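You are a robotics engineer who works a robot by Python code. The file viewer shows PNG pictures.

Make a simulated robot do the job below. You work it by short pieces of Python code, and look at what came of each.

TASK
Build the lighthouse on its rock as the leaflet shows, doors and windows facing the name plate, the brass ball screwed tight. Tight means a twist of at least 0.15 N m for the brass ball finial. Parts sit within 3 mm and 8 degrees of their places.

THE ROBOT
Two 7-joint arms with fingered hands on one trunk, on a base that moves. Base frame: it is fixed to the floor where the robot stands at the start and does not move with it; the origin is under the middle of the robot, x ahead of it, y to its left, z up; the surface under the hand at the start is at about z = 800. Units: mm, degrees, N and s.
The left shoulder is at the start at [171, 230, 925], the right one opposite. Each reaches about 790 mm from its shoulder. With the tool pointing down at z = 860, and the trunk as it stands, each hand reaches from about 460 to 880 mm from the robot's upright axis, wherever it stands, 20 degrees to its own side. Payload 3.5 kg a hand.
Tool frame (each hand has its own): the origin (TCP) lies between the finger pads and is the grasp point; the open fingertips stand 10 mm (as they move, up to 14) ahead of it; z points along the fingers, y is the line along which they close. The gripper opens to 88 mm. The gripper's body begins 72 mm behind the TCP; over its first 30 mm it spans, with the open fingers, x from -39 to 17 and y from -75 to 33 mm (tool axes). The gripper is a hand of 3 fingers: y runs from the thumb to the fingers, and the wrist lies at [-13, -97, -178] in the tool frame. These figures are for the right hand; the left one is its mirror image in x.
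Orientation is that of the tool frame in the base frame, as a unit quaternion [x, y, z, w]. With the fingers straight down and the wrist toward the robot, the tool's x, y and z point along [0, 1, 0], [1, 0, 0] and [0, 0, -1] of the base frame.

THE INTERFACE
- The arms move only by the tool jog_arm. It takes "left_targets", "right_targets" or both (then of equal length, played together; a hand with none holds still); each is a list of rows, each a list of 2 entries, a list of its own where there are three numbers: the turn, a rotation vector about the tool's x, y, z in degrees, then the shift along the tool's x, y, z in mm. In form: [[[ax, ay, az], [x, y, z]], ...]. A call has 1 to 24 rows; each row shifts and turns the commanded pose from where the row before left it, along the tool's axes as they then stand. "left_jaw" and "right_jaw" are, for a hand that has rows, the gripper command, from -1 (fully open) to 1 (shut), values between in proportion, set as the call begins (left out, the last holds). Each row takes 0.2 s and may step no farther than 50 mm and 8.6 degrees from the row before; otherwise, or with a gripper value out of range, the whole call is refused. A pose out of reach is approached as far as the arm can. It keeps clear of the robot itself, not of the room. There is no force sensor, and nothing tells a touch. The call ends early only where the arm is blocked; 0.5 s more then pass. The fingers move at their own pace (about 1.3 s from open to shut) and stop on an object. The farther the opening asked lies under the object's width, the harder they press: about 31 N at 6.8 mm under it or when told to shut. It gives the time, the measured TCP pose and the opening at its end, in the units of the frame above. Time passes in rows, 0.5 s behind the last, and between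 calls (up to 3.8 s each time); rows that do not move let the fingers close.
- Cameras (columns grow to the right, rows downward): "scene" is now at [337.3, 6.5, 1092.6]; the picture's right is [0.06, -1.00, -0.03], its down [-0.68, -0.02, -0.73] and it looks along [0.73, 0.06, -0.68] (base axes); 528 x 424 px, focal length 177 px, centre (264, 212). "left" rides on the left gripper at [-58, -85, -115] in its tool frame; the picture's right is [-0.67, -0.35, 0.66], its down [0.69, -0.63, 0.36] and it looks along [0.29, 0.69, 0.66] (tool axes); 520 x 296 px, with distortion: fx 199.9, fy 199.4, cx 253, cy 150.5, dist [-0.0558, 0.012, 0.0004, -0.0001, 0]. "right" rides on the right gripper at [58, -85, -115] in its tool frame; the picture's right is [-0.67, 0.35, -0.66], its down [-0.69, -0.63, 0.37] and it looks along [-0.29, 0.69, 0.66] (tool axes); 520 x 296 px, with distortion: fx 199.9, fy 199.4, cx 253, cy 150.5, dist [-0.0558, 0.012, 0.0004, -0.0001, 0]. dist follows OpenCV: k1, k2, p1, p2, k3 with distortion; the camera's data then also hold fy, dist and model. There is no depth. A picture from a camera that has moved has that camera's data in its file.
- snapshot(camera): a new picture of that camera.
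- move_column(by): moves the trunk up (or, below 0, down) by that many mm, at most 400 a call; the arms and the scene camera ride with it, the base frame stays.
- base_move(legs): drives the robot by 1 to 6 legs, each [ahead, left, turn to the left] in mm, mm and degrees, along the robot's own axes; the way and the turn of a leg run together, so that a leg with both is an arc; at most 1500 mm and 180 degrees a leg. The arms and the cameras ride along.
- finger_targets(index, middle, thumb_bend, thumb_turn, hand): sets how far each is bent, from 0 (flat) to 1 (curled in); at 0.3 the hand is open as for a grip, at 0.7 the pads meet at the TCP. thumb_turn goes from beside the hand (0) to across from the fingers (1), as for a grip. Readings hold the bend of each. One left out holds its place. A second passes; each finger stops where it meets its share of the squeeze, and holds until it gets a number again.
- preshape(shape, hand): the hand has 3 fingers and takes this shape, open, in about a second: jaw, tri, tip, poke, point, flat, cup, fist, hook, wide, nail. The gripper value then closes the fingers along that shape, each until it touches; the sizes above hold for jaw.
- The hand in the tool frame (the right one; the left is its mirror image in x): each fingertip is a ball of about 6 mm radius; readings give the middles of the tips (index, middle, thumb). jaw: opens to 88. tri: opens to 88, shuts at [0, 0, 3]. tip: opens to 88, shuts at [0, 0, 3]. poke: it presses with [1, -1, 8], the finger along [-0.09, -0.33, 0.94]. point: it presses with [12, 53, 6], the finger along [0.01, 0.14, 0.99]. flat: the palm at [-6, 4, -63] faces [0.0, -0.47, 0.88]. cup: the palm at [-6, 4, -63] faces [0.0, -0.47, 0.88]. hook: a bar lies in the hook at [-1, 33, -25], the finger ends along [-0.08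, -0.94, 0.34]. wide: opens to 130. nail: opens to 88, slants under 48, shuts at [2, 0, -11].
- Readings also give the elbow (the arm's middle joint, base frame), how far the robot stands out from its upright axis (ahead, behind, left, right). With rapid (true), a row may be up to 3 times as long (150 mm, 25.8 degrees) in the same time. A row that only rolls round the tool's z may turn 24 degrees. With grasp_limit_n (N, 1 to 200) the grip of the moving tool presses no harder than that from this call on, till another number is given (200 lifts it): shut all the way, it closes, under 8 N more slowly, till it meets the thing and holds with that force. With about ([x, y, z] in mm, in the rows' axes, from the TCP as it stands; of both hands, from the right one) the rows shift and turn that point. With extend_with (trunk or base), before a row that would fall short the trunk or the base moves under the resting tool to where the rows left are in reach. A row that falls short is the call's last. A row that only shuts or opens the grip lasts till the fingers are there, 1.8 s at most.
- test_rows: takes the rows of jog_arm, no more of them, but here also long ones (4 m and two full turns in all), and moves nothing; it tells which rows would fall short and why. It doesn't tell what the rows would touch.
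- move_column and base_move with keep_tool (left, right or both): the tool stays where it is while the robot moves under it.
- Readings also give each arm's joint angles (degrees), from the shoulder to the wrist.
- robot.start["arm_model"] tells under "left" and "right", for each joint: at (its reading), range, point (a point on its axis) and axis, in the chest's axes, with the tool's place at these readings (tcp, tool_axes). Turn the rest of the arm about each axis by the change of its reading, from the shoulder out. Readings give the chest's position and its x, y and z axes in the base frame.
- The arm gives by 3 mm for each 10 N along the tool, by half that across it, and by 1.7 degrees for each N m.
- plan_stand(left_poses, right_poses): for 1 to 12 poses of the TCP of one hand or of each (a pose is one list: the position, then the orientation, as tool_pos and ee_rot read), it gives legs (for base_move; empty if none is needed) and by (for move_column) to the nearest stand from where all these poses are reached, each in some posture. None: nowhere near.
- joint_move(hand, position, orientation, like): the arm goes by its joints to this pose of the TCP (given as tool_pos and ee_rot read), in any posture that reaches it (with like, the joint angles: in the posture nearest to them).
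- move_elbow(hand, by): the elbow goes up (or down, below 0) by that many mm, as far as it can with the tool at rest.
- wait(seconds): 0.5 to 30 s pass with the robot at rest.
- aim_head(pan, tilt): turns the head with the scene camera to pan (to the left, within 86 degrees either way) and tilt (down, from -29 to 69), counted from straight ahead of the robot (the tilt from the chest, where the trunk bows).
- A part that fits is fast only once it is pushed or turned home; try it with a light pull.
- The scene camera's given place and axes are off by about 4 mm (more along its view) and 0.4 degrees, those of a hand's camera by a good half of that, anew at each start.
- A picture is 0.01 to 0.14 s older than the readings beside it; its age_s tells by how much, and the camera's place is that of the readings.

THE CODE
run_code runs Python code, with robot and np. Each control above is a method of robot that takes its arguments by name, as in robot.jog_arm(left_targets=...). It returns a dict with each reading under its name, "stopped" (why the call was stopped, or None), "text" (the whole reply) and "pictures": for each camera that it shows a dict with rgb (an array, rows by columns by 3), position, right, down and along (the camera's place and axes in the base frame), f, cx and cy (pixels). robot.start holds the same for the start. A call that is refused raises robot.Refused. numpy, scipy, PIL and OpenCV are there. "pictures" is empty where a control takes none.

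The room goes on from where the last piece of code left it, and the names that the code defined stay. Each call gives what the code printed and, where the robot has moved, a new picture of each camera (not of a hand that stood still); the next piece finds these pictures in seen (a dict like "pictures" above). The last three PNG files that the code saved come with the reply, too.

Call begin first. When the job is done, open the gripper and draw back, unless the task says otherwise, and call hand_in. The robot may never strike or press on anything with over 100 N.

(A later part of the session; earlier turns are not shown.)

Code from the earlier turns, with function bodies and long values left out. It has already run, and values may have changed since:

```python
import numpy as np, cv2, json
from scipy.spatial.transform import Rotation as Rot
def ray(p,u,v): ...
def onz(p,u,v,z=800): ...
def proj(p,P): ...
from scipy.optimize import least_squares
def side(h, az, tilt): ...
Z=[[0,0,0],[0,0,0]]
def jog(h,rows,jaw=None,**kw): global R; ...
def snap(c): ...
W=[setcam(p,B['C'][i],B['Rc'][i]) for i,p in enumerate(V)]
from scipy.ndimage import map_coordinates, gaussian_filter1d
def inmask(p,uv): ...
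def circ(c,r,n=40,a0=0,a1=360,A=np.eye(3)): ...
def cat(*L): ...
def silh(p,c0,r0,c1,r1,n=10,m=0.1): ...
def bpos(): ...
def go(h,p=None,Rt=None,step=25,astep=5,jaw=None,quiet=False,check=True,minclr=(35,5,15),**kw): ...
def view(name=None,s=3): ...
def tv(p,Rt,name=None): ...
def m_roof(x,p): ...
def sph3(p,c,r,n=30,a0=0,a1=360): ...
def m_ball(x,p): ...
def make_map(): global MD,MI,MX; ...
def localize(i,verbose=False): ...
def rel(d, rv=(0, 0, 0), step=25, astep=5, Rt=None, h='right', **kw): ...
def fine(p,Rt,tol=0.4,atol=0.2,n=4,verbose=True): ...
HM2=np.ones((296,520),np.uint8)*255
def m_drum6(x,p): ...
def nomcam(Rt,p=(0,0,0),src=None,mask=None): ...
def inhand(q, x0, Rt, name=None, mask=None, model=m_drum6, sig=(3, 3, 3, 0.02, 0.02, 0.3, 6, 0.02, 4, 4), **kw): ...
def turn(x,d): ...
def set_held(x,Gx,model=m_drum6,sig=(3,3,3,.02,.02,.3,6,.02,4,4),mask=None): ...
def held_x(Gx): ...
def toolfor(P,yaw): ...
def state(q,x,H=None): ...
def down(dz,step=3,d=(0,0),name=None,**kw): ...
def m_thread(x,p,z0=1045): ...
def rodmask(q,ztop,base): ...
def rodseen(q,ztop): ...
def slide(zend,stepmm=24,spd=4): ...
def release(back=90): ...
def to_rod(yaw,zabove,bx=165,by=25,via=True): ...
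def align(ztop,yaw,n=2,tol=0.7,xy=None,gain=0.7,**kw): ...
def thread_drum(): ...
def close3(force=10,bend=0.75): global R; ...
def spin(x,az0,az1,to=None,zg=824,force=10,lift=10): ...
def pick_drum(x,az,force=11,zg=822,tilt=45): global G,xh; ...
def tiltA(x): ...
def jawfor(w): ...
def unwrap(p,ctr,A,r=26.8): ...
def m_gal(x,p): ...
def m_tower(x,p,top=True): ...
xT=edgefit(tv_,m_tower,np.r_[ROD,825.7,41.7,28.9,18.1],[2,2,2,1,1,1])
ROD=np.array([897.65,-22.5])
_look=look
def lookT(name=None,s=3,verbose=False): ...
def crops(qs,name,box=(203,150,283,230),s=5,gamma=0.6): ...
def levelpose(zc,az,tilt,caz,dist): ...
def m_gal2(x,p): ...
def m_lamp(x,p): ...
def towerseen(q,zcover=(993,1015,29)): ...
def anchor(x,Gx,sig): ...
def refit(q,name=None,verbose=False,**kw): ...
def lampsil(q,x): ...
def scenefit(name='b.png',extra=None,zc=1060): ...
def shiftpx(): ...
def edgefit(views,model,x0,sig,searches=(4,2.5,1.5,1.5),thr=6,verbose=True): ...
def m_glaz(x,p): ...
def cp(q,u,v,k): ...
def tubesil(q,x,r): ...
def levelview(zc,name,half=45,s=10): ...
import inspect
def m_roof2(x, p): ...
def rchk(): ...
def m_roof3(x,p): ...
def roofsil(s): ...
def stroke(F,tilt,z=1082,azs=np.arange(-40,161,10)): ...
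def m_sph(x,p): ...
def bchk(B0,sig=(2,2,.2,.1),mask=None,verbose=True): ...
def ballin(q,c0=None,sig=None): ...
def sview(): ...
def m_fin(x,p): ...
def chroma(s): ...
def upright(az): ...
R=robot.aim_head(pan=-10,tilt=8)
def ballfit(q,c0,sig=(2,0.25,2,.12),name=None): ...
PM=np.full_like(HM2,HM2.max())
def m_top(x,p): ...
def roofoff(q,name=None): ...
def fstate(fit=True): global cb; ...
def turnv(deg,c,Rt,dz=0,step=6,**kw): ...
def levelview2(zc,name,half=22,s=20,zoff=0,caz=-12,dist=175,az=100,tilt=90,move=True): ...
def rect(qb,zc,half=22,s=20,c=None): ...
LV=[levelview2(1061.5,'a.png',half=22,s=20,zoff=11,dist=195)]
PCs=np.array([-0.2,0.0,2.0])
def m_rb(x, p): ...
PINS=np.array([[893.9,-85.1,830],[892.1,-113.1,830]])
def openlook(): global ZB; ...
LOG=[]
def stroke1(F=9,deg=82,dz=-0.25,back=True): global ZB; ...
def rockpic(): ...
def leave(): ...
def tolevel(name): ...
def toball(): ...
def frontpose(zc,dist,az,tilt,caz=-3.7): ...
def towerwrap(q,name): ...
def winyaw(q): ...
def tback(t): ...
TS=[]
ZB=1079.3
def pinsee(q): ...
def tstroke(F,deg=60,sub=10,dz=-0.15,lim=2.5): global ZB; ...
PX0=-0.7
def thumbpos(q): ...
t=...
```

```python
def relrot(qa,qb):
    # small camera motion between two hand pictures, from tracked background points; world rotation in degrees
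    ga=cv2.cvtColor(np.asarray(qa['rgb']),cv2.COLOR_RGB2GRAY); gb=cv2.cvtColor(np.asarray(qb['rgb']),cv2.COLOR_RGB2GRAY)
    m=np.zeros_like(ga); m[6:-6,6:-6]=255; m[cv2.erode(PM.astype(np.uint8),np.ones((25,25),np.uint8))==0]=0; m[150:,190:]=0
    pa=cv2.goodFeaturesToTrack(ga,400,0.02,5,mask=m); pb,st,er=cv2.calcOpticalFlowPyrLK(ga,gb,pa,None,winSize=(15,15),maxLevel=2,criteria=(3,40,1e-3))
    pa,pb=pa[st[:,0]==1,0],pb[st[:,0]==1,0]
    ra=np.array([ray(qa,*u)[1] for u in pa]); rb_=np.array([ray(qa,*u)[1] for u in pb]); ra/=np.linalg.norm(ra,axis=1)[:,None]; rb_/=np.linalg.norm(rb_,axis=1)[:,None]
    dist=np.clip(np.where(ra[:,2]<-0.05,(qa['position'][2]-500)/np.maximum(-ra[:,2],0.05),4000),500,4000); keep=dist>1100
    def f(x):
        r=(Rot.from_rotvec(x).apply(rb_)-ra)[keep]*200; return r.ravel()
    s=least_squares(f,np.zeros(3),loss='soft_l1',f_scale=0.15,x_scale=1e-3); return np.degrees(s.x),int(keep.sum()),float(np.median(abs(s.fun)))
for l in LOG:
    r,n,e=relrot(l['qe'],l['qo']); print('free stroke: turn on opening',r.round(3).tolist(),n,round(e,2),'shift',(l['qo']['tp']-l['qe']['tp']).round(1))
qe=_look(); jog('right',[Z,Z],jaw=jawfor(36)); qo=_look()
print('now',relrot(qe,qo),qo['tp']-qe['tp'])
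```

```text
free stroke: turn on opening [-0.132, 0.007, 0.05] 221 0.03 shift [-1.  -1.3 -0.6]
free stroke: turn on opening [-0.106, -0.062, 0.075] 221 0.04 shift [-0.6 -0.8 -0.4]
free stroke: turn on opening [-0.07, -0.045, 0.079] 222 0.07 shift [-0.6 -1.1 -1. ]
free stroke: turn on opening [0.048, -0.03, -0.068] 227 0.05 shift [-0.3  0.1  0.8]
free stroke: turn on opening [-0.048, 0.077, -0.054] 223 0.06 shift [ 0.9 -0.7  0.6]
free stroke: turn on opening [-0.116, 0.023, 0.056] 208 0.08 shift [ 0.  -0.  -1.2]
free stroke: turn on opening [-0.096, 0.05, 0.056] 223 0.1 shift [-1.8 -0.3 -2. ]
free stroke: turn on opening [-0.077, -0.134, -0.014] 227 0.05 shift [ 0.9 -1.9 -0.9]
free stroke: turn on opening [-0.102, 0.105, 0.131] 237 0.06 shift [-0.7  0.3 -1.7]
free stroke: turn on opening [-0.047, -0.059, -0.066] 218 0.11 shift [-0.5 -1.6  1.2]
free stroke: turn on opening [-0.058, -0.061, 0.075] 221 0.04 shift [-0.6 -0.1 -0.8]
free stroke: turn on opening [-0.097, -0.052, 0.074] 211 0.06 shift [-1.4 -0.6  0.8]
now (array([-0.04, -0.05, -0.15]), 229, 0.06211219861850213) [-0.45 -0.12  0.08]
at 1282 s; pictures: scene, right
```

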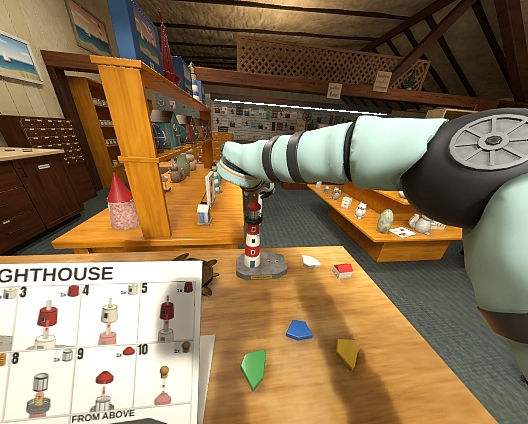

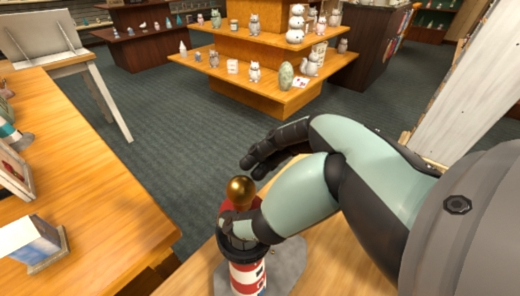

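```python
turnv(t['done'],t['c'],t['Rt'],step=8)
tolevel('a.png')
def m_lv(x,p):
    v=p['position']-np.r_[x[:2],0]; a=np.degrees(np.arctan2(v[1],v[0])); c=np.r_[x[:2],0]
    return cat(circ(c+[0,0,x[2]-14.2],20.82,30,a-65,a+65),circ(c+[0,0,x[2]-21.8],20.82,30,a-65,a+65),silh(p,c+[0,0,x[2]-14.2],20.82,c+[0,0,x[2]],8,14,0.1),sph3(p,c+[0,0,x[2]+x[3]],x[4],60,-135,135))
def ballheight(q):
    qq=dict(q); qq['mask']=None
    x=edgefit([qq],m_lv,np.r_[ROD,1060.6,19.5,11.05],[.5,1,1,3,.2],searches=(3,2,1.5,1),verbose=False); return x
def ringheight(q):
    # height of the bright ring at the neck over the roof's lower rim edge, on the upright plane through the rod
    o=rect(q,1060,half=30,s=10).astype(float); z=1090-(np.arange(600)+0.5)/10
    g=o[:,270:298].mean(1)[:,1]; k=(z>1067)&(z<1076); w=np.clip(g[k]-0.5*(g[k].max()+np.median(g[k])),0,None); zr=(w*z[k]).sum()/w.sum()
    r=o[:,200:298].mean(1)[:,0]; d=np.abs(np.gradient(gaussian_filter1d(r,3))); k=(z>1033)&(z<1041); w=np.clip(d[k]-0.4*d[k].max(),0,None); zb=(w*z[k]).sum()/w.sum()
    return round(zr,2),round(zb,2),round(zr-zb,2)
for q in LV: print(ballheight(q)[2:],ringheight(q),q['position'][2].round(1))
```

```text
right at [797.  -25.6 949.5] err [ 0.15 -1.35  0.46] [0.2, 0.0, 0.2] w 36.6 clr [ 74.  89. 185.] J [139, 54, -116, 93, -102, 54, -134]
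[1061.03   20.14   11.15] (np.float64(1072.8), np.float64(1035.27), np.float64(37.53)) 1062.8
[1060.92   19.33   11.14] (np.float64(1071.66), np.float64(1035.37), np.float64(36.29)) 1061.4
[1060.5    18.43   11.17] (np.float64(1069.9), np.float64(1035.24), np.float64(34.66)) 1060.4
[1060.58   17.75   11.36] (np.float64(1069.2), np.float64(1035.03), np.float64(34.17)) 1061.8
at 1292 s; pictures: scene, right, a.png
```

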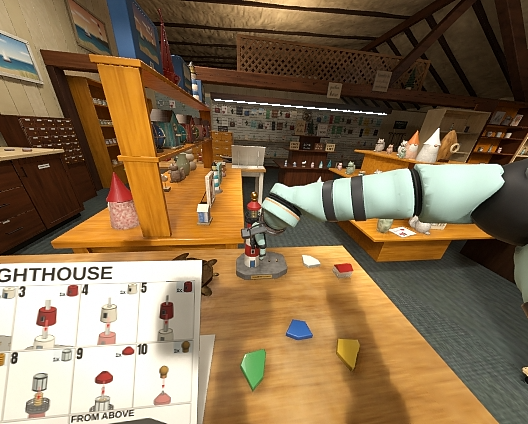

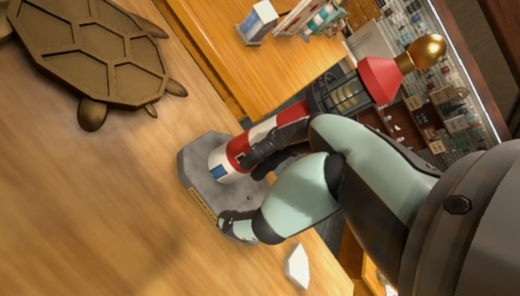

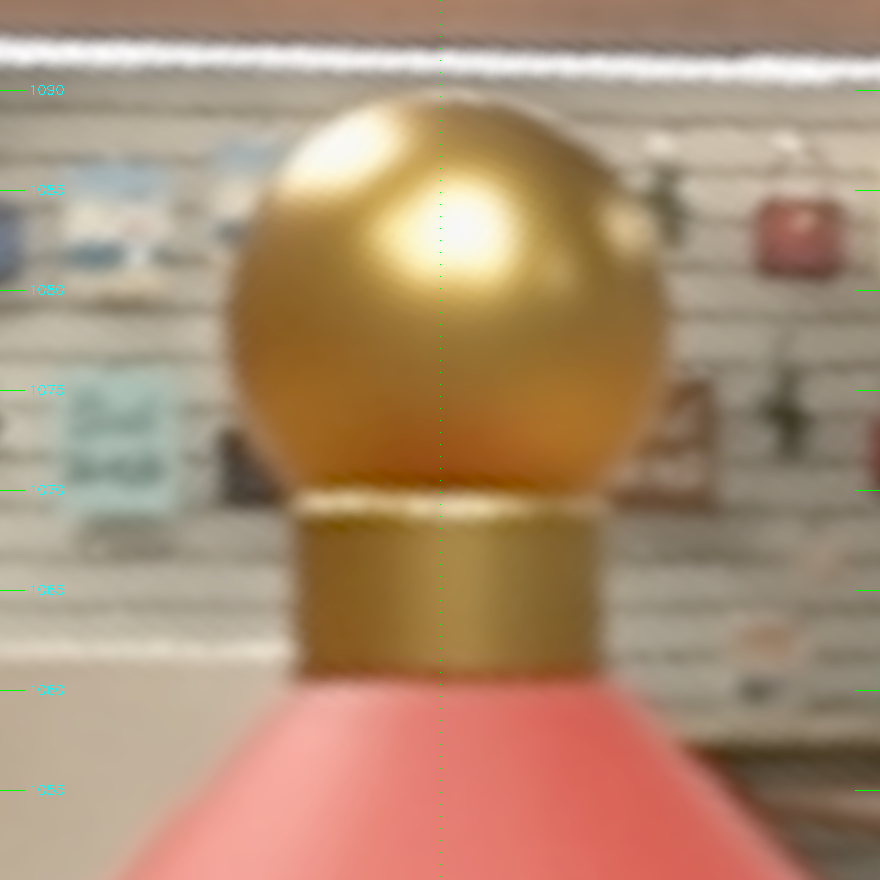

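```python
ZB=1078.7; PCs=np.array([-0.2,0.0,1.6]); toball()
def spring():
    qe=_look(); jog('right',[Z,Z],jaw=jawfor(36)); qo=_look(); r,n,e=relrot(qe,qo)
    print('spring-back',r.round(3).tolist(),'-> %.2f N m'%(-r[2]/1.7),'shift',(qo['tp']-qe['tp']).round(1),'pins',pinsee(qo).tolist()); return r
t=tstroke(16,deg=50,dz=-0.05); print([thumbpos(q) for q in t['qs']])
r=spring()
crops(t['qs']+[W[-1]],'a.png',(195,156,335,296),3)
```

```text
right at [ 896.3  -24.2 1079.2] err [-1.14 -0.73 -0.77] [-0.1, -0.1, -0.2] w 36.6 clr [230.  68. 182.] J [127, 57, -96, 68, -82, 44, -124]
ball z 1078.47 d [-0.66 -0.14 -0.03]
  0 [ 0.9 -1.1] [[7.2, 13.2, 3.0], [-7.0, 12.9, 4.0], [0.3, -13.6, 2.1]] 15.9
  10 az 68.6 [ 0.6 -1.9] [[-0.1, -0.5], [-0.5, -0.7]] [[7.2, 13.2, 3.0], [-7.0, 12.9, 4.0], [0.3, -13.6, 2.1]] 15.3 None
  20 az 58.5 [-0.1 -1. ] [[-0.6, -1.4], [-0.9, -1.4]] [[7.2, 13.2, 3.0], [-7.0, 12.9, 4.0], [-1.3, -14.0, 1.5]] 15.2 None
  30 az 48.7 [ 0.6 -1.3] [[-0.2, -0.9], [-0.3, -0.9]] [[7.2, 13.2, 3.0], [-7.0, 12.9, 4.0], [-1.3, -14.0, 1.5]] 15.2 None
  40 az 38.4 [-0.3 -0.2] [[-0.2, -0.7], [-0.6, -0.5]] [[7.2, 13.2, 3.0], [-7.0, 12.9, 4.0], [-1.3, -14.0, 1.5]] 15.2 None
  50 az 28.2 [-0.7 -1.1] [[0.2, -0.7], [-0.2, -0.8]] [[7.2, 13.2, 3.0], [-7.0, 12.9, 4.0], [-1.3, -14.0, 1.5]] 15.1 None
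[[246.3, 215.8], [246.6, 215.8], [246.7, 216.0], [246.7, 216.0], [246.7, 215.4], [246.8, 214.8]]
spring-back [0.112, 0.001, -0.146] -> 0.09 N m shift [ 0.4 -0.5  0.8] pins [[-0.2, -0.6], [-0.8, -1.0]]
at 1310 s; pictures: scene, right, a.png
```

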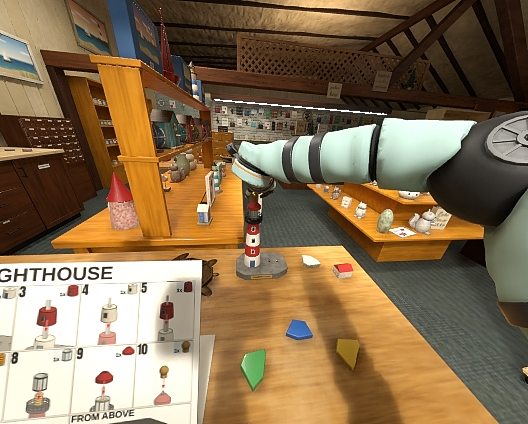

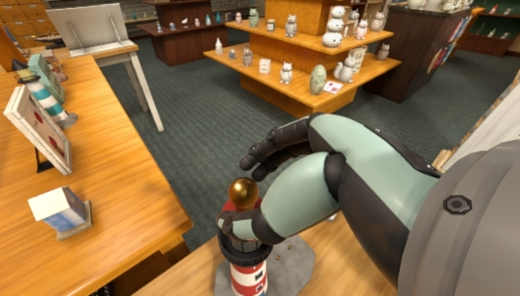

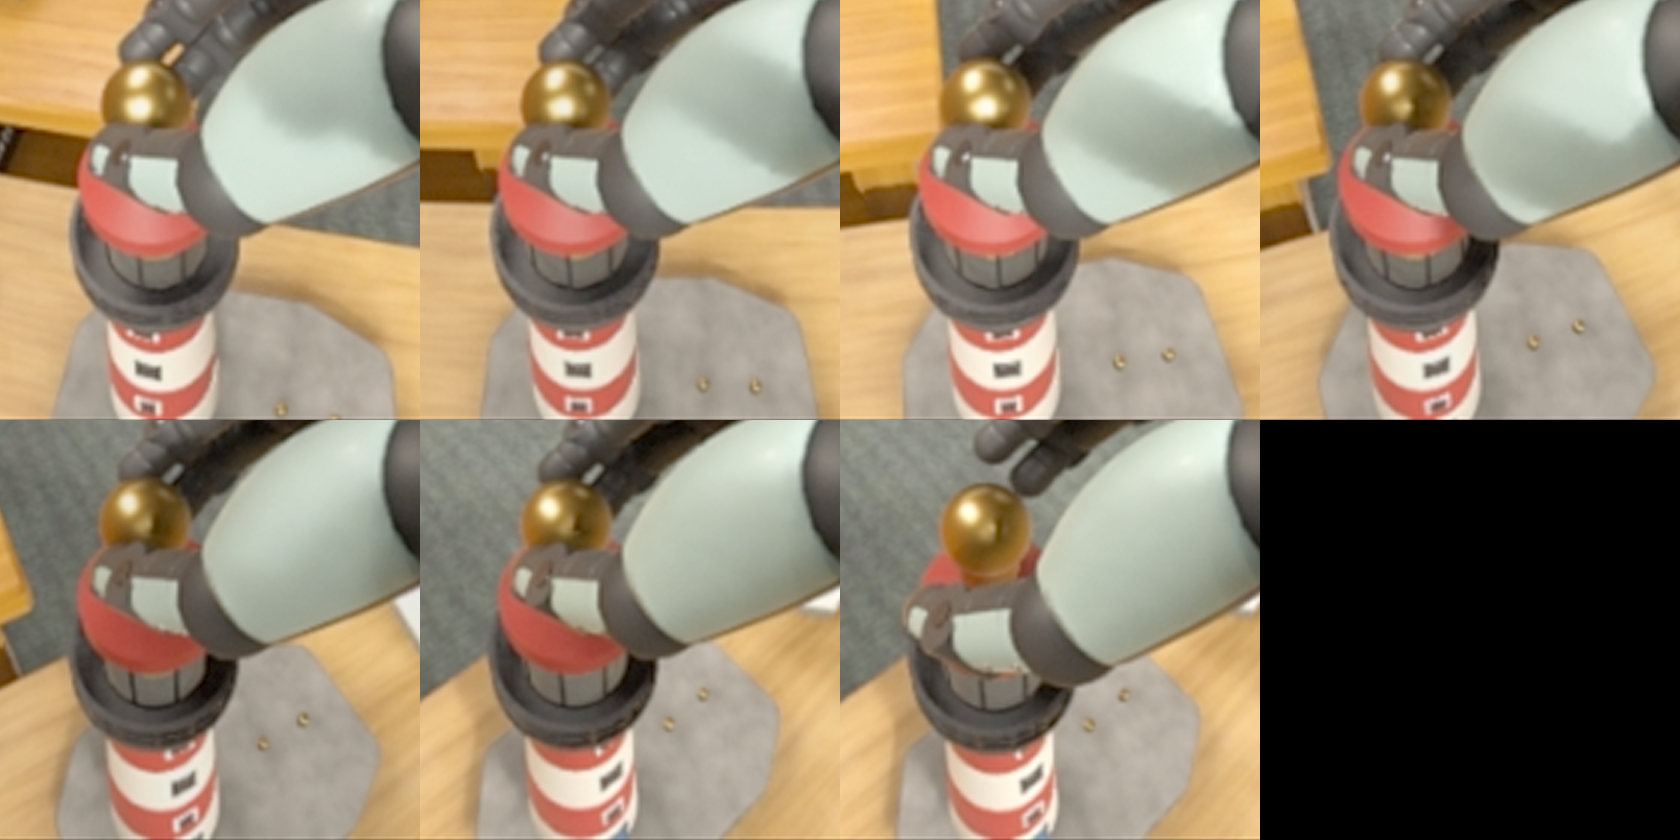

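```python
turnv(t['done'],t['c'],t['Rt'],step=8)
t=tstroke(24,deg=50,dz=-0.05); print([thumbpos(q) for q in t['qs']])
q0_=t['qs'][-1]; t0=R['time']
for k in range(3):
    R=robot.wait(seconds=0.5 if k<2 else 1.5); q1_=_look(); print(round(R['time']-t0,1),relrot(q0_,q1_)[0].round(3).tolist())
r=spring(); print('total',relrot(q0_,W[-1])[0].round(3).tolist())
crops(t['qs']+[W[-1]],'a.png',(195,156,335,296),3)
```

```text
ball z 1078.85 d [ 0.64 -0.21 -0.38]
  0 [ 0.8 -2. ] [[6.9, 12.9, 3.2], [-7.5, 13.2, 2.5], [-0.4, -14.1, 2.6]] 14.8
  10 az 68.3 [ 0.  -1.5] [[-0.4, -0.8], [-1.0, -1.0]] [[9.7, 11.5, 3.5], [-6.5, 12.4, 3.7], [-1.1, -13.2, 1.8]] 12.6 None
  20 az 58.2 [-1.  -1.9] [[0.3, -0.5], [0.1, -0.4]] [[9.7, 11.5, 3.5], [-8.0, 12.2, 3.1], [-1.1, -13.2, 1.8]] 12.6 None
  30 az 48.4 [-0.7 -1.3] [[-0.2, -0.4], [-1.0, -0.6]] [[7.2, 13.1, 3.1], [-8.0, 12.2, 3.1], [-0.3, -12.7, 1.4]] 13.1 None
  40 az 38.4 [-0.7 -2. ] [[0.1, -0.3], [-0.4, -0.4]] [[7.2, 13.1, 3.1], [-8.0, 12.2, 3.1], [-0.3, -12.7, 1.4]] 12.4 None
  50 az 28.4 [-0.6 -1.4] [[-0.2, -0.7], [-0.6, -1.2]] [[7.2, 13.1, 3.1], [-8.0, 12.2, 3.1], [-0.3, -12.7, 1.4]] 12.6 None
[[246.6, 215.8], [246.9, 214.9], [247.1, 214.2], [246.9, 213.7], [246.3, 212.4], [246.1, 211.7]]
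0.5 [-0.0, 0.057, -0.069]
1.0 [-0.032, 0.062, -0.197]
2.5 [0.011, 0.066, -0.16]
spring-back [0.311, 0.095, -0.039] -> 0.02 N m shift [-0.6  0.4  1.6] pins [[-0.0, -0.5], [-0.7, -0.8]]
total [0.322, 0.154, -0.202]
at 1325 s; pictures: scene, a.png
```

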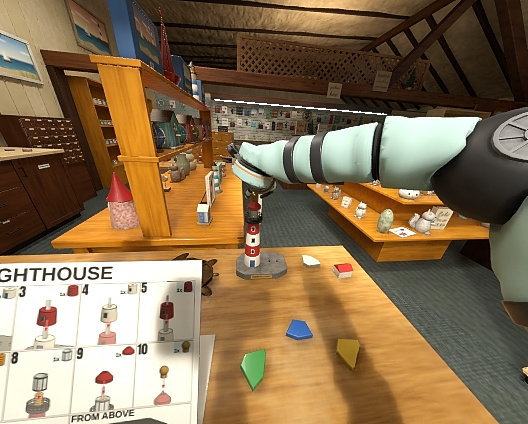

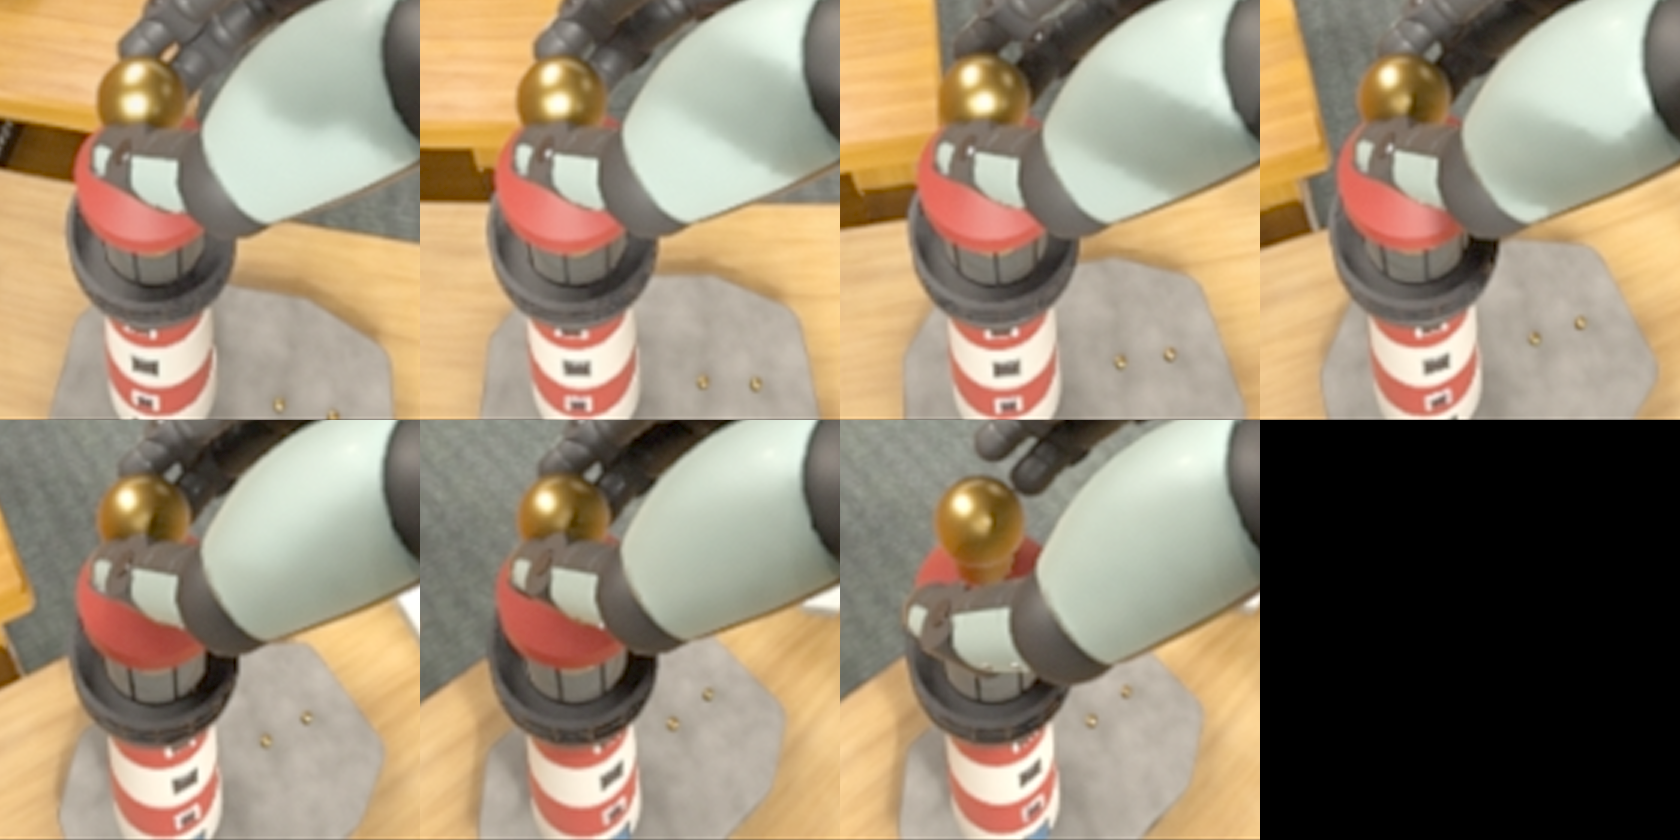

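```python
turnv(t['done'],t['c'],t['Rt'],step=8)
def brisk(F,n=3,deg=15):
    q,x,d=openlook()
    for k in range(3):
        if np.linalg.norm(d)<0.7: break
        jog('right',[[[0,0,0],(0.7*d).tolist()]]); q,x,d=openlook()
    c=PCs+d; print('ball z %.2f d %s'%(x[2],d))
    if F: jog('right',[Z,Z],jaw=1,grasp_limit_n=F); jog('right',[Z])
    done=0; out=[]
    for k in range(n):
        global R
        turnv(-deg,c,q['tR'],step=8); done+=deg; t0=R['time']
        p0=R['pictures'].get('right'); p1=snap('right'); t1=R['time']
        R=robot.wait(seconds=2.5); qq=_look(); pn=pinsee(qq)
        a=dict(qq,rgb=p1['rgb']); r1=relrot(a,qq)[0]
        r0=relrot(dict(qq,rgb=p0['rgb']),qq)[0] if p0 is not None else None
        print(done,'settle after reply pic',None if r0 is None else (r0.round(3).tolist(),p0.get('age_s')),'after snap',r1.round(3).tolist(),p1.get('age_s'),'win',winyaw(qq),'pins',pn.tolist(),'w',R['right_gripper_width'])
        if pn[1,0]<PX0-2.5 or R['stopped']: print('TURNING'); break
    if F: spring()
    turnv(done,c,q['tR'],step=8)
print('open hand, for reference'); brisk(0)
print('full squeeze'); brisk(200)
```

```text
open hand, for reference
ball z 1078.96 d [ 0.09  0.01 -0.49]
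15 settle after reply pic None after snap [-0.069, 0.067, 0.078] 0.038 win [-0.4 -2.7] pins [[-0.9, -1.3], [-1.3, -1.1]] w 36.4
30 settle after reply pic None after snap [-0.08, -0.021, 0.053] 0.052 win [-1.3 -2.5] pins [[-0.6, -0.7], [-0.9, -1.3]] w 36.4
45 settle after reply pic None after snap [-0.07, -0.024, 0.069] 0.034 win [-1.2 -1.7] pins [[-0.7, -1.0], [-1.0, -1.5]] w 36.4
full squeeze
ball z 1078.59 d [ 0.28  0.43 -0.42]
15 settle after reply pic None after snap [-0.043, 0.232, -0.096] 0.044 win [-1.6 -3.1] pins [[-0.9, -1.7], [-2.1, -1.7]] w 7.4
30 settle after reply pic None after snap [-0.047, 0.068, -0.116] 0.042 win [ 1.6 -1.5] pins [[-2.7, -5.0], [-3.4, -4.7]] w 8.7
TURNING
spring-back [-0.234, 0.451, -0.119] -> 0.07 N m shift [ 1.1 -2.2 -4.9] pins [[-2.2, -4.8], [-2.6, -4.8]]
at 1356 s; pictures: scene, right
```

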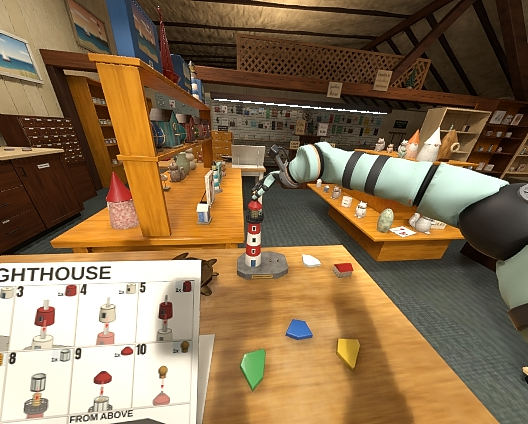

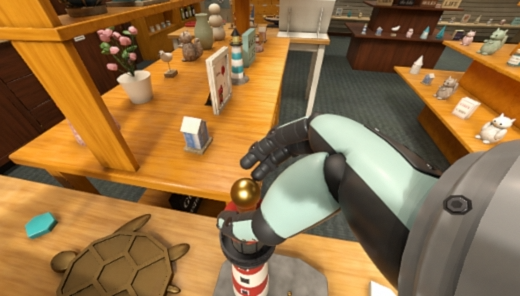

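```python
crops(W[-7:],'b.png',(195,156,335,296),3)
leave(); go('right',[800,-90,1140],side('right',60,55),quiet=True); go('right',[760,-80,1040],side('right',50,60),quiet=True)
p,Rt,uv=frontpose(1070,235,35,48); go('right',p,Rt)
qf2=_look(); qf2['rgb']=np.mean([snap('right')['rgb'] for _ in range(3)],0).astype(np.uint8)
qq=dict(qf2,mask=HM2); xt_=edgefit([qq],lambda x,p:m_tower(x,p,False),xT+[-1,-3.5,0,0,0,0],[3,3,.3,.01,.01,.01],(4,3,2,1.5,1))
xT_old=xT.copy(); xT=xT.copy(); xT[:2]=xt_[:2]
o=towerwrap(qf2,'a.png')
```

```text
right at [735.2 -56.  948.9] err [-1.31 -0.88  0.79] [-0.1, 0.4, -0.1] w 38.7 clr [ 76. 205. 177.] J [143, 59, -120, 126, -148, 84, -30]
fit [897.6  -26.01 825.51  42.12  28.2   17.78] n [101] medabs [0.25]
fit [897.57 -26.01 825.54  42.12  28.2   17.78] n [101] medabs [0.25]
at 1362 s; pictures: scene, right, b.png, a.png
```

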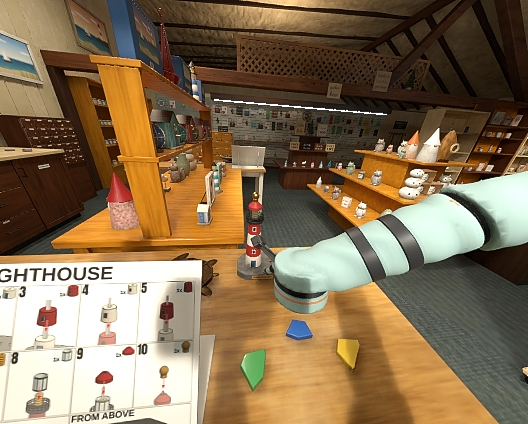

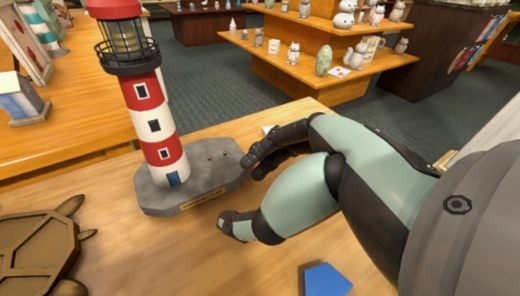

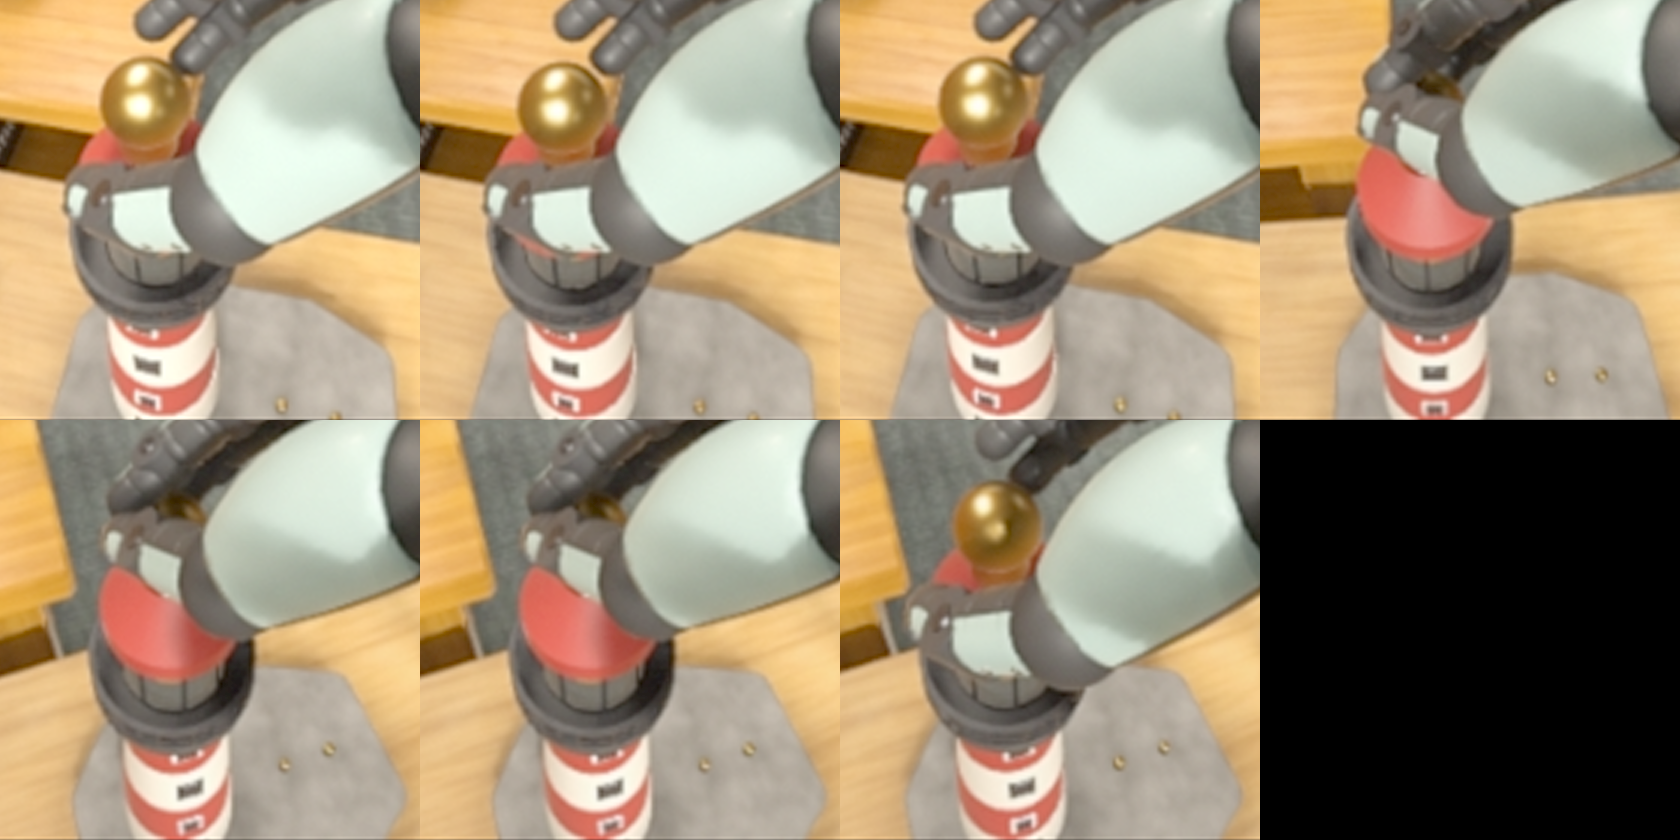

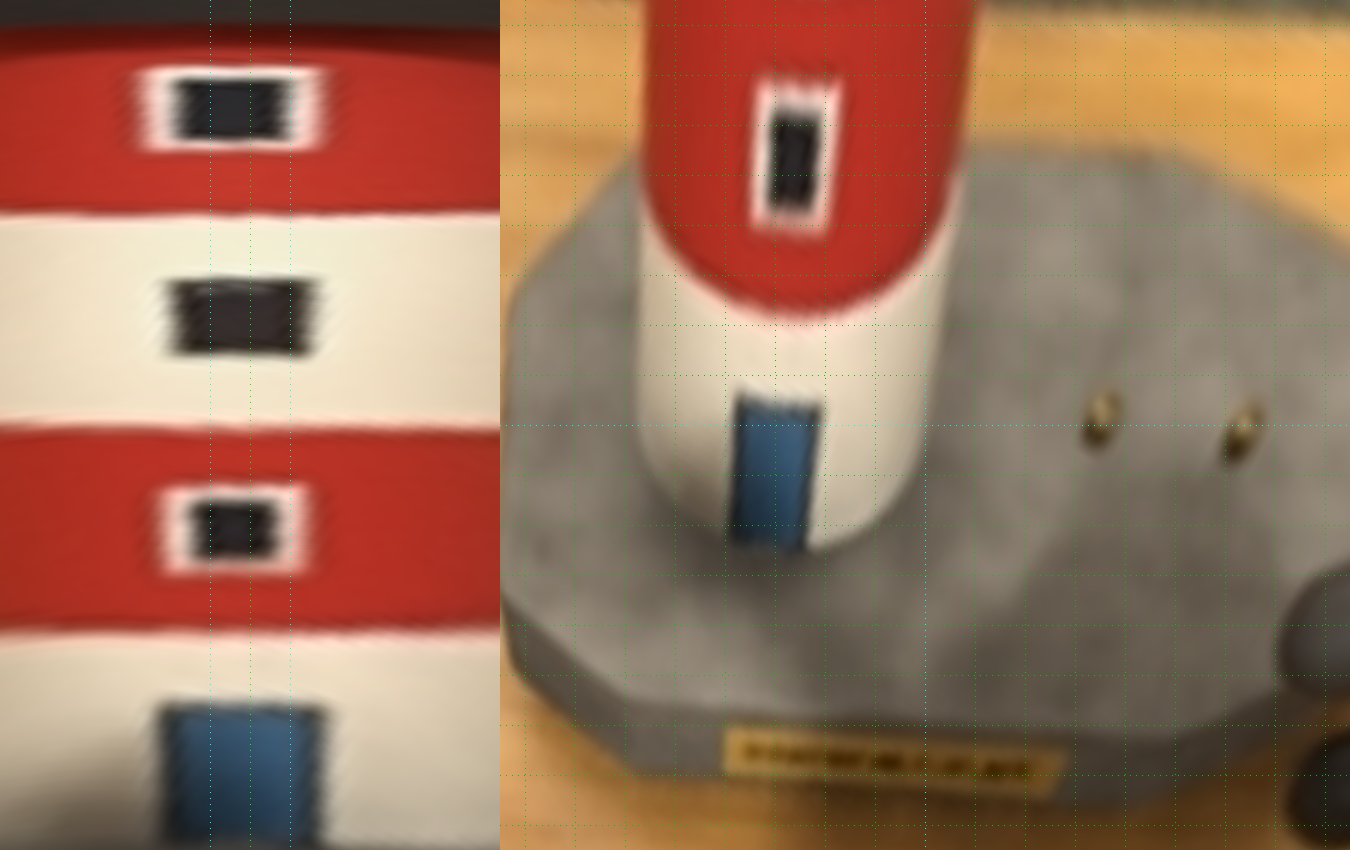

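```python
ROD_old=ROD.copy(); ROD=xT[:2].copy()+[0,0.15]; xT[:2]=ROD
PINS_old=PINS.copy(); PINS=PINS+[[-1.6,-3.9,0],[-2.2,-3.9,0]]; print(pinsee(qf2),'old',(lambda P:P)(None))
pn=pinsee(qf2); PINS[:,:2]+=pn; PX0=0
go('right',[760,-80,1040],side('right',50,60),quiet=True)
PCs=np.array([-0.2,0.0,2.2]); ZB=1078.7; toball()
def brisk(F,n=4,deg=15):
    global R
    q,x,d=openlook()
    for k in range(4):
        if np.linalg.norm(d)<0.6: break
        jog('right',[[[0,0,0],(0.7*d).tolist()]]); q,x,d=openlook()
    c=PCs+d; print('ball z %.2f xy %s d %s'%(x[2],x[:2]-ROD,d)); qs=[]
    if F: jog('right',[Z,Z],jaw=1,grasp_limit_n=F); jog('right',[Z])
    qs.append(_look()); done=0
    for k in range(n):
        turnv(-deg,c,q['tR'],step=8); done+=deg
        p1=snap('right'); R=robot.wait(seconds=2); qq=_look(); pn=pinsee(qq); qs.append(qq)
        r1=relrot(dict(qq,rgb=p1['rgb']),qq)[0]
        print(done,'settle',r1.round(3).tolist(),'-> %.2f N m'%((0.067-r1[2])/1.7),'win',winyaw(qq),'pins',pn.tolist(),'w',R['right_gripper_width'])
        if np.nanmax(np.abs(np.r_[pn.ravel(),0]))>2.5 or R['stopped'] or (F and R['right_gripper_width']<11): print('STOP'); break
    if F: spring()
    turnv(done,c,q['tR'],step=8); return qs
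qs=brisk(19)
crops(qs,'a.png',(195,156,335,296),3)
```

```text
[[ 2.3 -0.6]
 [ 2.3 -0.7]] old None
right at [ 897.2  -27.6 1081.1] err [-0.1  -0.35  0.7 ] [-0.3, -0.1, 0.1] w 38.7 clr [234.  73. 181.] J [129, 57, -99, 68, -79, 43, -126]
ball z 1078.73 xy [-0.06 -0.78] d [-0.11 -0.12 -0.14]
15 settle [-0.063, 0.092, 0.054] -> 0.01 N m win [-2.  -3.4] pins [[-3.0, -0.1], [-3.2, 0.2]] w 14.5
STOP
spring-back [0.039, -0.044, -0.154] -> 0.09 N m shift [ 0.4 -0.3  0.5] pins [[-2.7, 0.1], [-2.9, 0.4]]
at 1379 s; pictures: scene, right, a.png
```

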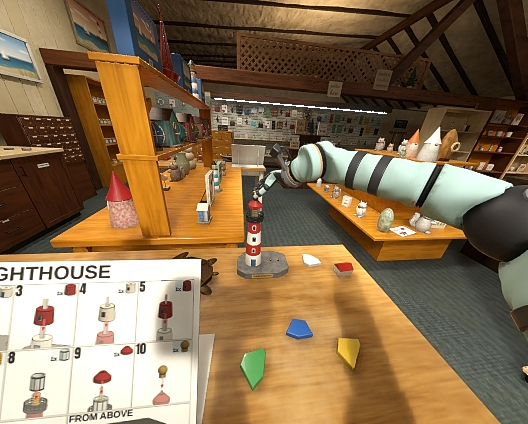

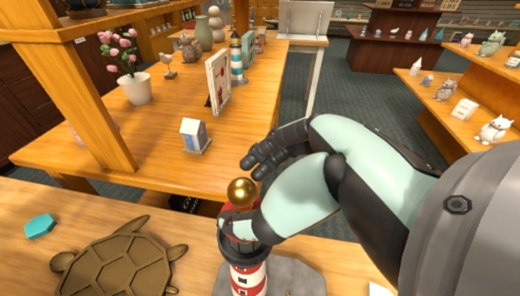

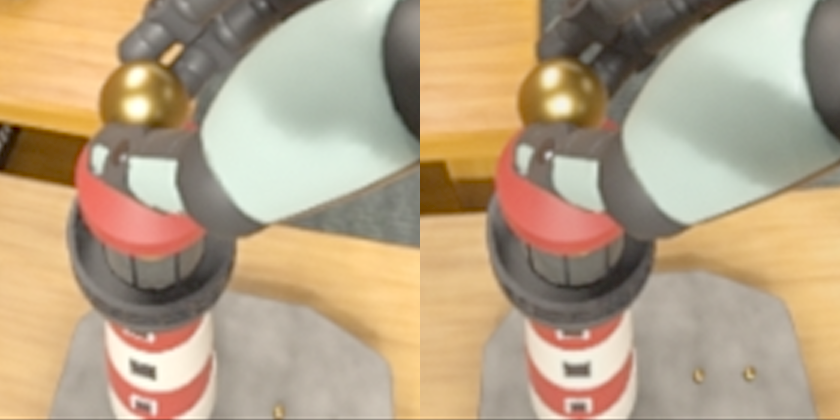

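```python
PINS[:,:2]+=[[-2.8,0],[-2.9,0.2]]
for i,t_ in enumerate(TS):
    rr=np.array([relrot(TS[1]['qs'][k],t_['qs'][k])[0] for k in range(len(t_['qs']))])
    print(i,'yaw vs free stroke',rr[:,2].round(2).tolist(),' minus start',(rr[1:,2]-rr[0,2]).mean().round(2))
    print('     x',rr[:,0].round(2).tolist(),'y',rr[:,1].round(2).tolist())
```

```text
0 yaw vs free stroke [0.12, -0.44, -0.04, 0.04, 0.12, -0.29, -0.13]  minus start -0.25
     x [-0.29, -0.26, -0.22, -0.22, 0.0, -0.23, -0.05] y [-0.34, -0.09, 0.1, -0.01, 0.07, 0.29, 0.29]
1 yaw vs free stroke [0.0, 0.0, 0.0, 0.0, 0.0, 0.0, 0.0]  minus start 0.0
     x [0.0, 0.0, 0.0, 0.0, 0.0, 0.0, 0.0] y [0.0, 0.0, 0.0, 0.0, 0.0, 0.0, 0.0]
2 yaw vs free stroke [0.17, -0.36, 0.08, -0.04, -0.12, 0.33, -0.36]  minus start -0.25
     x [-0.41, -0.3, -0.27, -0.23, -0.03, -0.14, 0.07] y [-0.21, -0.04, 0.08, 0.17, 0.28, 0.49, 0.09]
3 yaw vs free stroke [-0.06, -0.35, -0.26, -0.02, 0.04, -0.05, -0.29]  minus start -0.1
     x [-0.18, -0.28, -0.25, -0.43, -0.24, -0.34, -0.4] y [-0.34, -0.16, -0.05, -0.0, 0.36, 0.48, 0.17]
4 yaw vs free stroke [-0.17, -0.21, -0.2, -0.13, -0.02, -0.24, -0.11]  minus start 0.02
     x [-0.14, -0.24, -0.12, -0.06, 0.15, -0.07, 0.15] y [0.03, -0.21, -0.07, 0.01, 0.33, 0.29, 0.37]
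5 yaw vs free stroke [-0.1, -0.11, -0.12, 0.16, 0.16, -0.33]  minus start 0.05
     x [-0.2, -0.08, -0.08, -0.19, -0.16, -0.31] y [-0.51, -0.1, -0.09, -0.17, 0.13, 0.53]
6 yaw vs free stroke [0.03, -0.52, -0.37, -0.32, -0.15, -0.22]  minus start -0.34
     x [-0.31, 0.03, 0.04, 0.13, 0.34, -0.0] y [0.03, 0.04, -0.11, 0.04, 0.14, 0.14]
at 1379 s; pictures: none, as the robot has not moved
```

```python
EXP=[]
def twist(F,deg=12):
    global R
    q,x,d=openlook()
    for k in range(3):
        if np.linalg.norm(d)<0.6: break
        jog('right',[[[0,0,0],(0.7*d).tolist()]]); q,x,d=openlook()
    c=PCs+d
    if F: jog('right',[Z,Z],jaw=1,grasp_limit_n=F); jog('right',[Z])
    turnv(-deg,c,q['tR'],step=6); qa=_look(); w=R['right_gripper_width']
    jog('right',[Z,Z],jaw=jawfor(36)); R=robot.wait(seconds=1); qb=_look(); r=relrot(qa,qb)[0]; pn=pinsee(qb)
    print('F',F,'spring',r.round(3).tolist(),'shift',(qb['tp']-qa['tp']).round(1),'w',w,'win',winyaw(qb),'pins',pn.tolist())
    EXP.append((F,r,qb['tp']-qa['tp']))
    assert np.nanmax(np.abs(np.r_[pn.ravel(),0]))<2.5
    return c,q['tR']
for rep in range(2):
    for F in(0,4,10,19): c,Rt=twist(F)
    turnv(48,c,Rt,step=8)
```

```text
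F 0 spring [-0.081, 0.01, 0.064] shift [ 0.4 -0.2  0.1] w 36.1 win [-1.8 -3.3] pins [[0.5, 0.2], [0.4, 0.4]]
F 4 spring [-0.08, 0.048, -0.039] shift [-0.1 -0.2 -0.3] w 17.1 win [-2.  -2.9] pins [[-0.0, 0.1], [0.1, -0.0]]
F 10 spring [-0.051, -0.007, -0.05] shift [-0.4 -0.6 -0. ] w 14.4 win [-2.1 -3. ] pins [[-0.4, -0.6], [-0.3, -0.7]]
F 19 spring [0.014, 0.044, -0.054] shift [-0.7 -0.4 -0. ] w 14.4 win [-1.9 -1.9] pins [[0.3, 0.2], [0.3, 0.1]]
F 0 spring [-0.013, 0.01, 0.012] shift [-0.3 -0.  -0.1] w 36.2 win [-2.3 -2.9] pins [[-0.2, -0.0], [-0.2, -0.2]]
F 4 spring [-0.049, 0.049, 0.019] shift [ 0.   0.1 -0.1] w 16.5 win [-1.5 -3.3] pins [[0.2, 0.4], [0.1, 0.1]]
F 10 spring [-0.027, -0.01, -0.104] shift [-0.2 -0.4 -0.2] w 14.8 win [-2.2 -3.8] pins [[-0.2, -0.2], [-0.2, 0.0]]
F 19 spring [0.034, 0.017, -0.143] shift [-0.9 -0.8 -0.5] w 13.0 win [-1.7 -2.4] pins [[0.1, 0.2], [-0.2, -0.2]]
at 1427 s; pictures: scene
```

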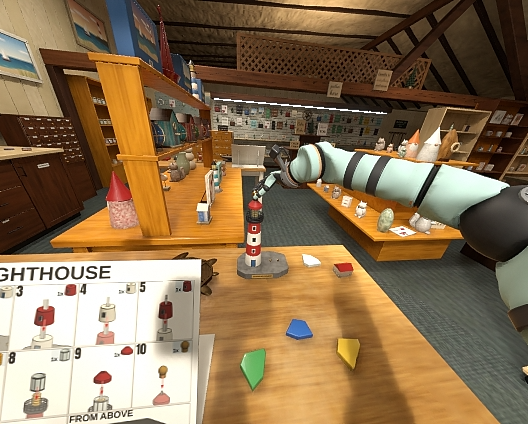

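```python
PCs=np.array([0.2,0.0,2.7])
n0=len(W); done=0
for k in range(2):
    c,Rt=twist(28,deg=20); done+=20
crops([W[i] for i in range(n0,len(W))][-8:],'a.png',(195,156,335,296),3)
```

```text
F 28 spring [-0.152, 0.122, -0.153] shift [-1.5 -0.7 -1.4] w 12.0 win [-2.6 -3.7] pins [[-0.7, -0.3], [-0.5, -0.2]]
F 28 spring [-0.051, 0.031, -0.299] shift [ 0.5 -2.  -2.1] w 10.6 win [-2.7 -3. ] pins [[0.1, -0.2], [-0.0, -0.3]]
at 1441 s; pictures: scene, right, a.png
```

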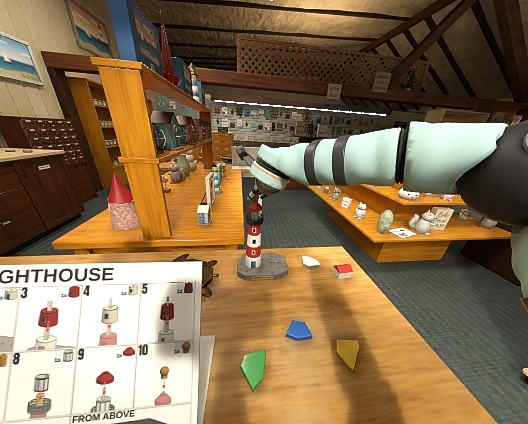

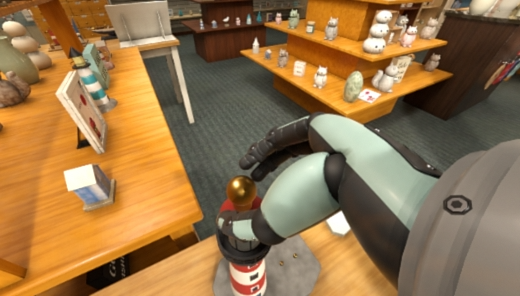

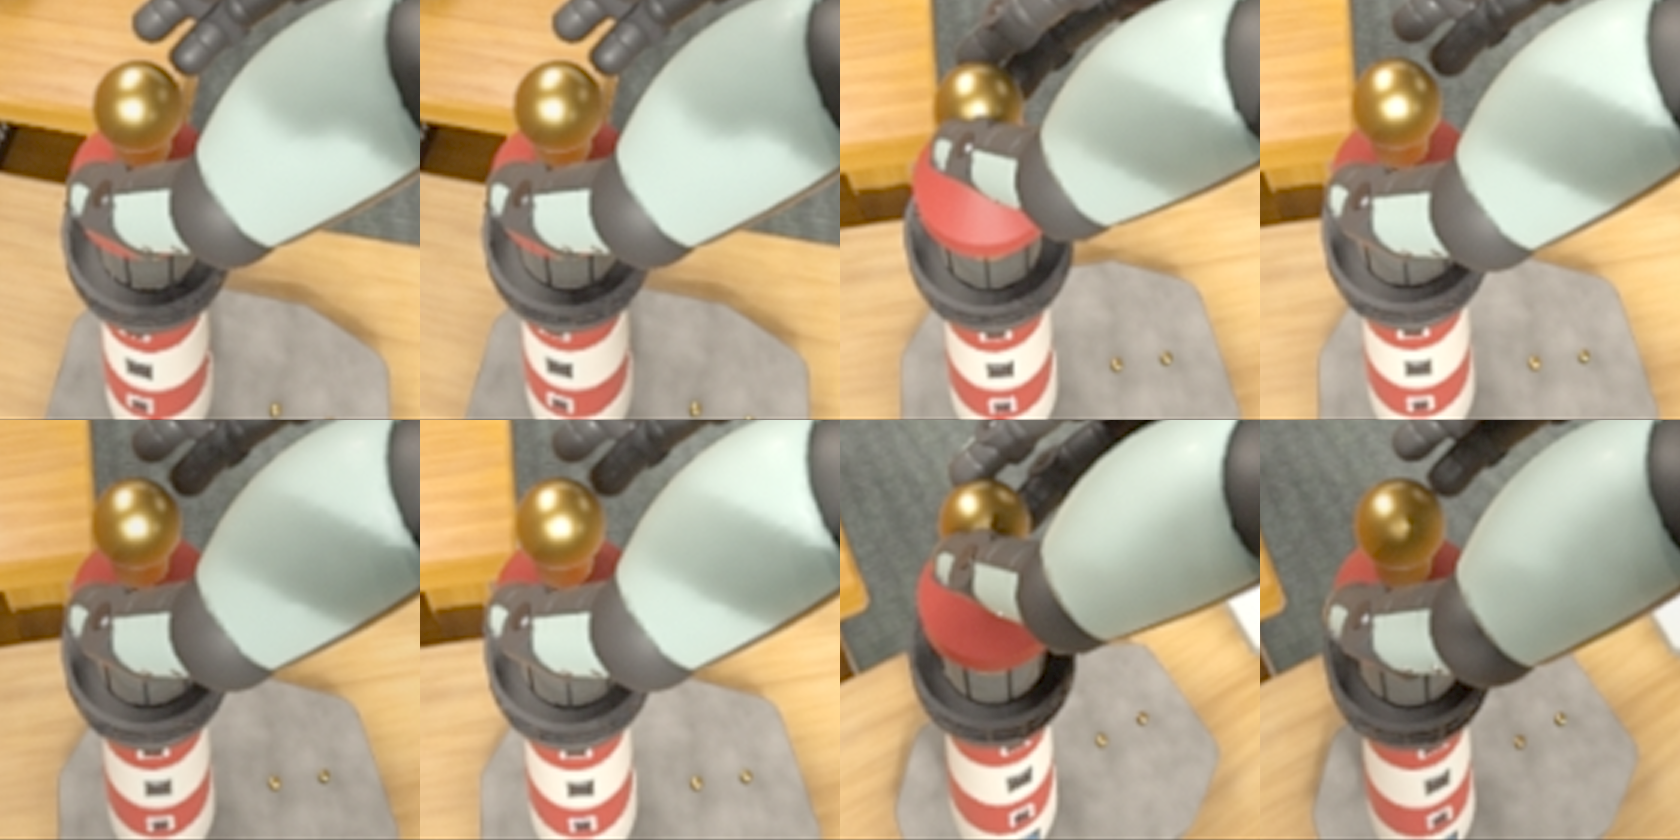

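```python
jog('right',[Z],jaw=jawfor(44),grasp_limit_n=200)
leave(); go('right',[820,-90,1140],side('right',60,55),quiet=True)
LV.append(levelview2(1061.5,'a.png',half=45,s=10,zoff=-10,dist=195))
print(ballheight(LV[-1]),ringheight(LV[-1]))
```

```text
right at [796.1 -27.5 950.1] err [-0.7   0.11  1.06] [-0.1, -0.1, -0.0] w 42.9 clr [ 76.  91. 186.] J [139, 54, -116, 94, -103, 54, -134]
[ 894.65  -26.43 1060.65   17.7    11.29] (np.float64(1069.37), np.float64(1035.12), np.float64(34.26))
at 1449 s; pictures: scene, right, a.png
```

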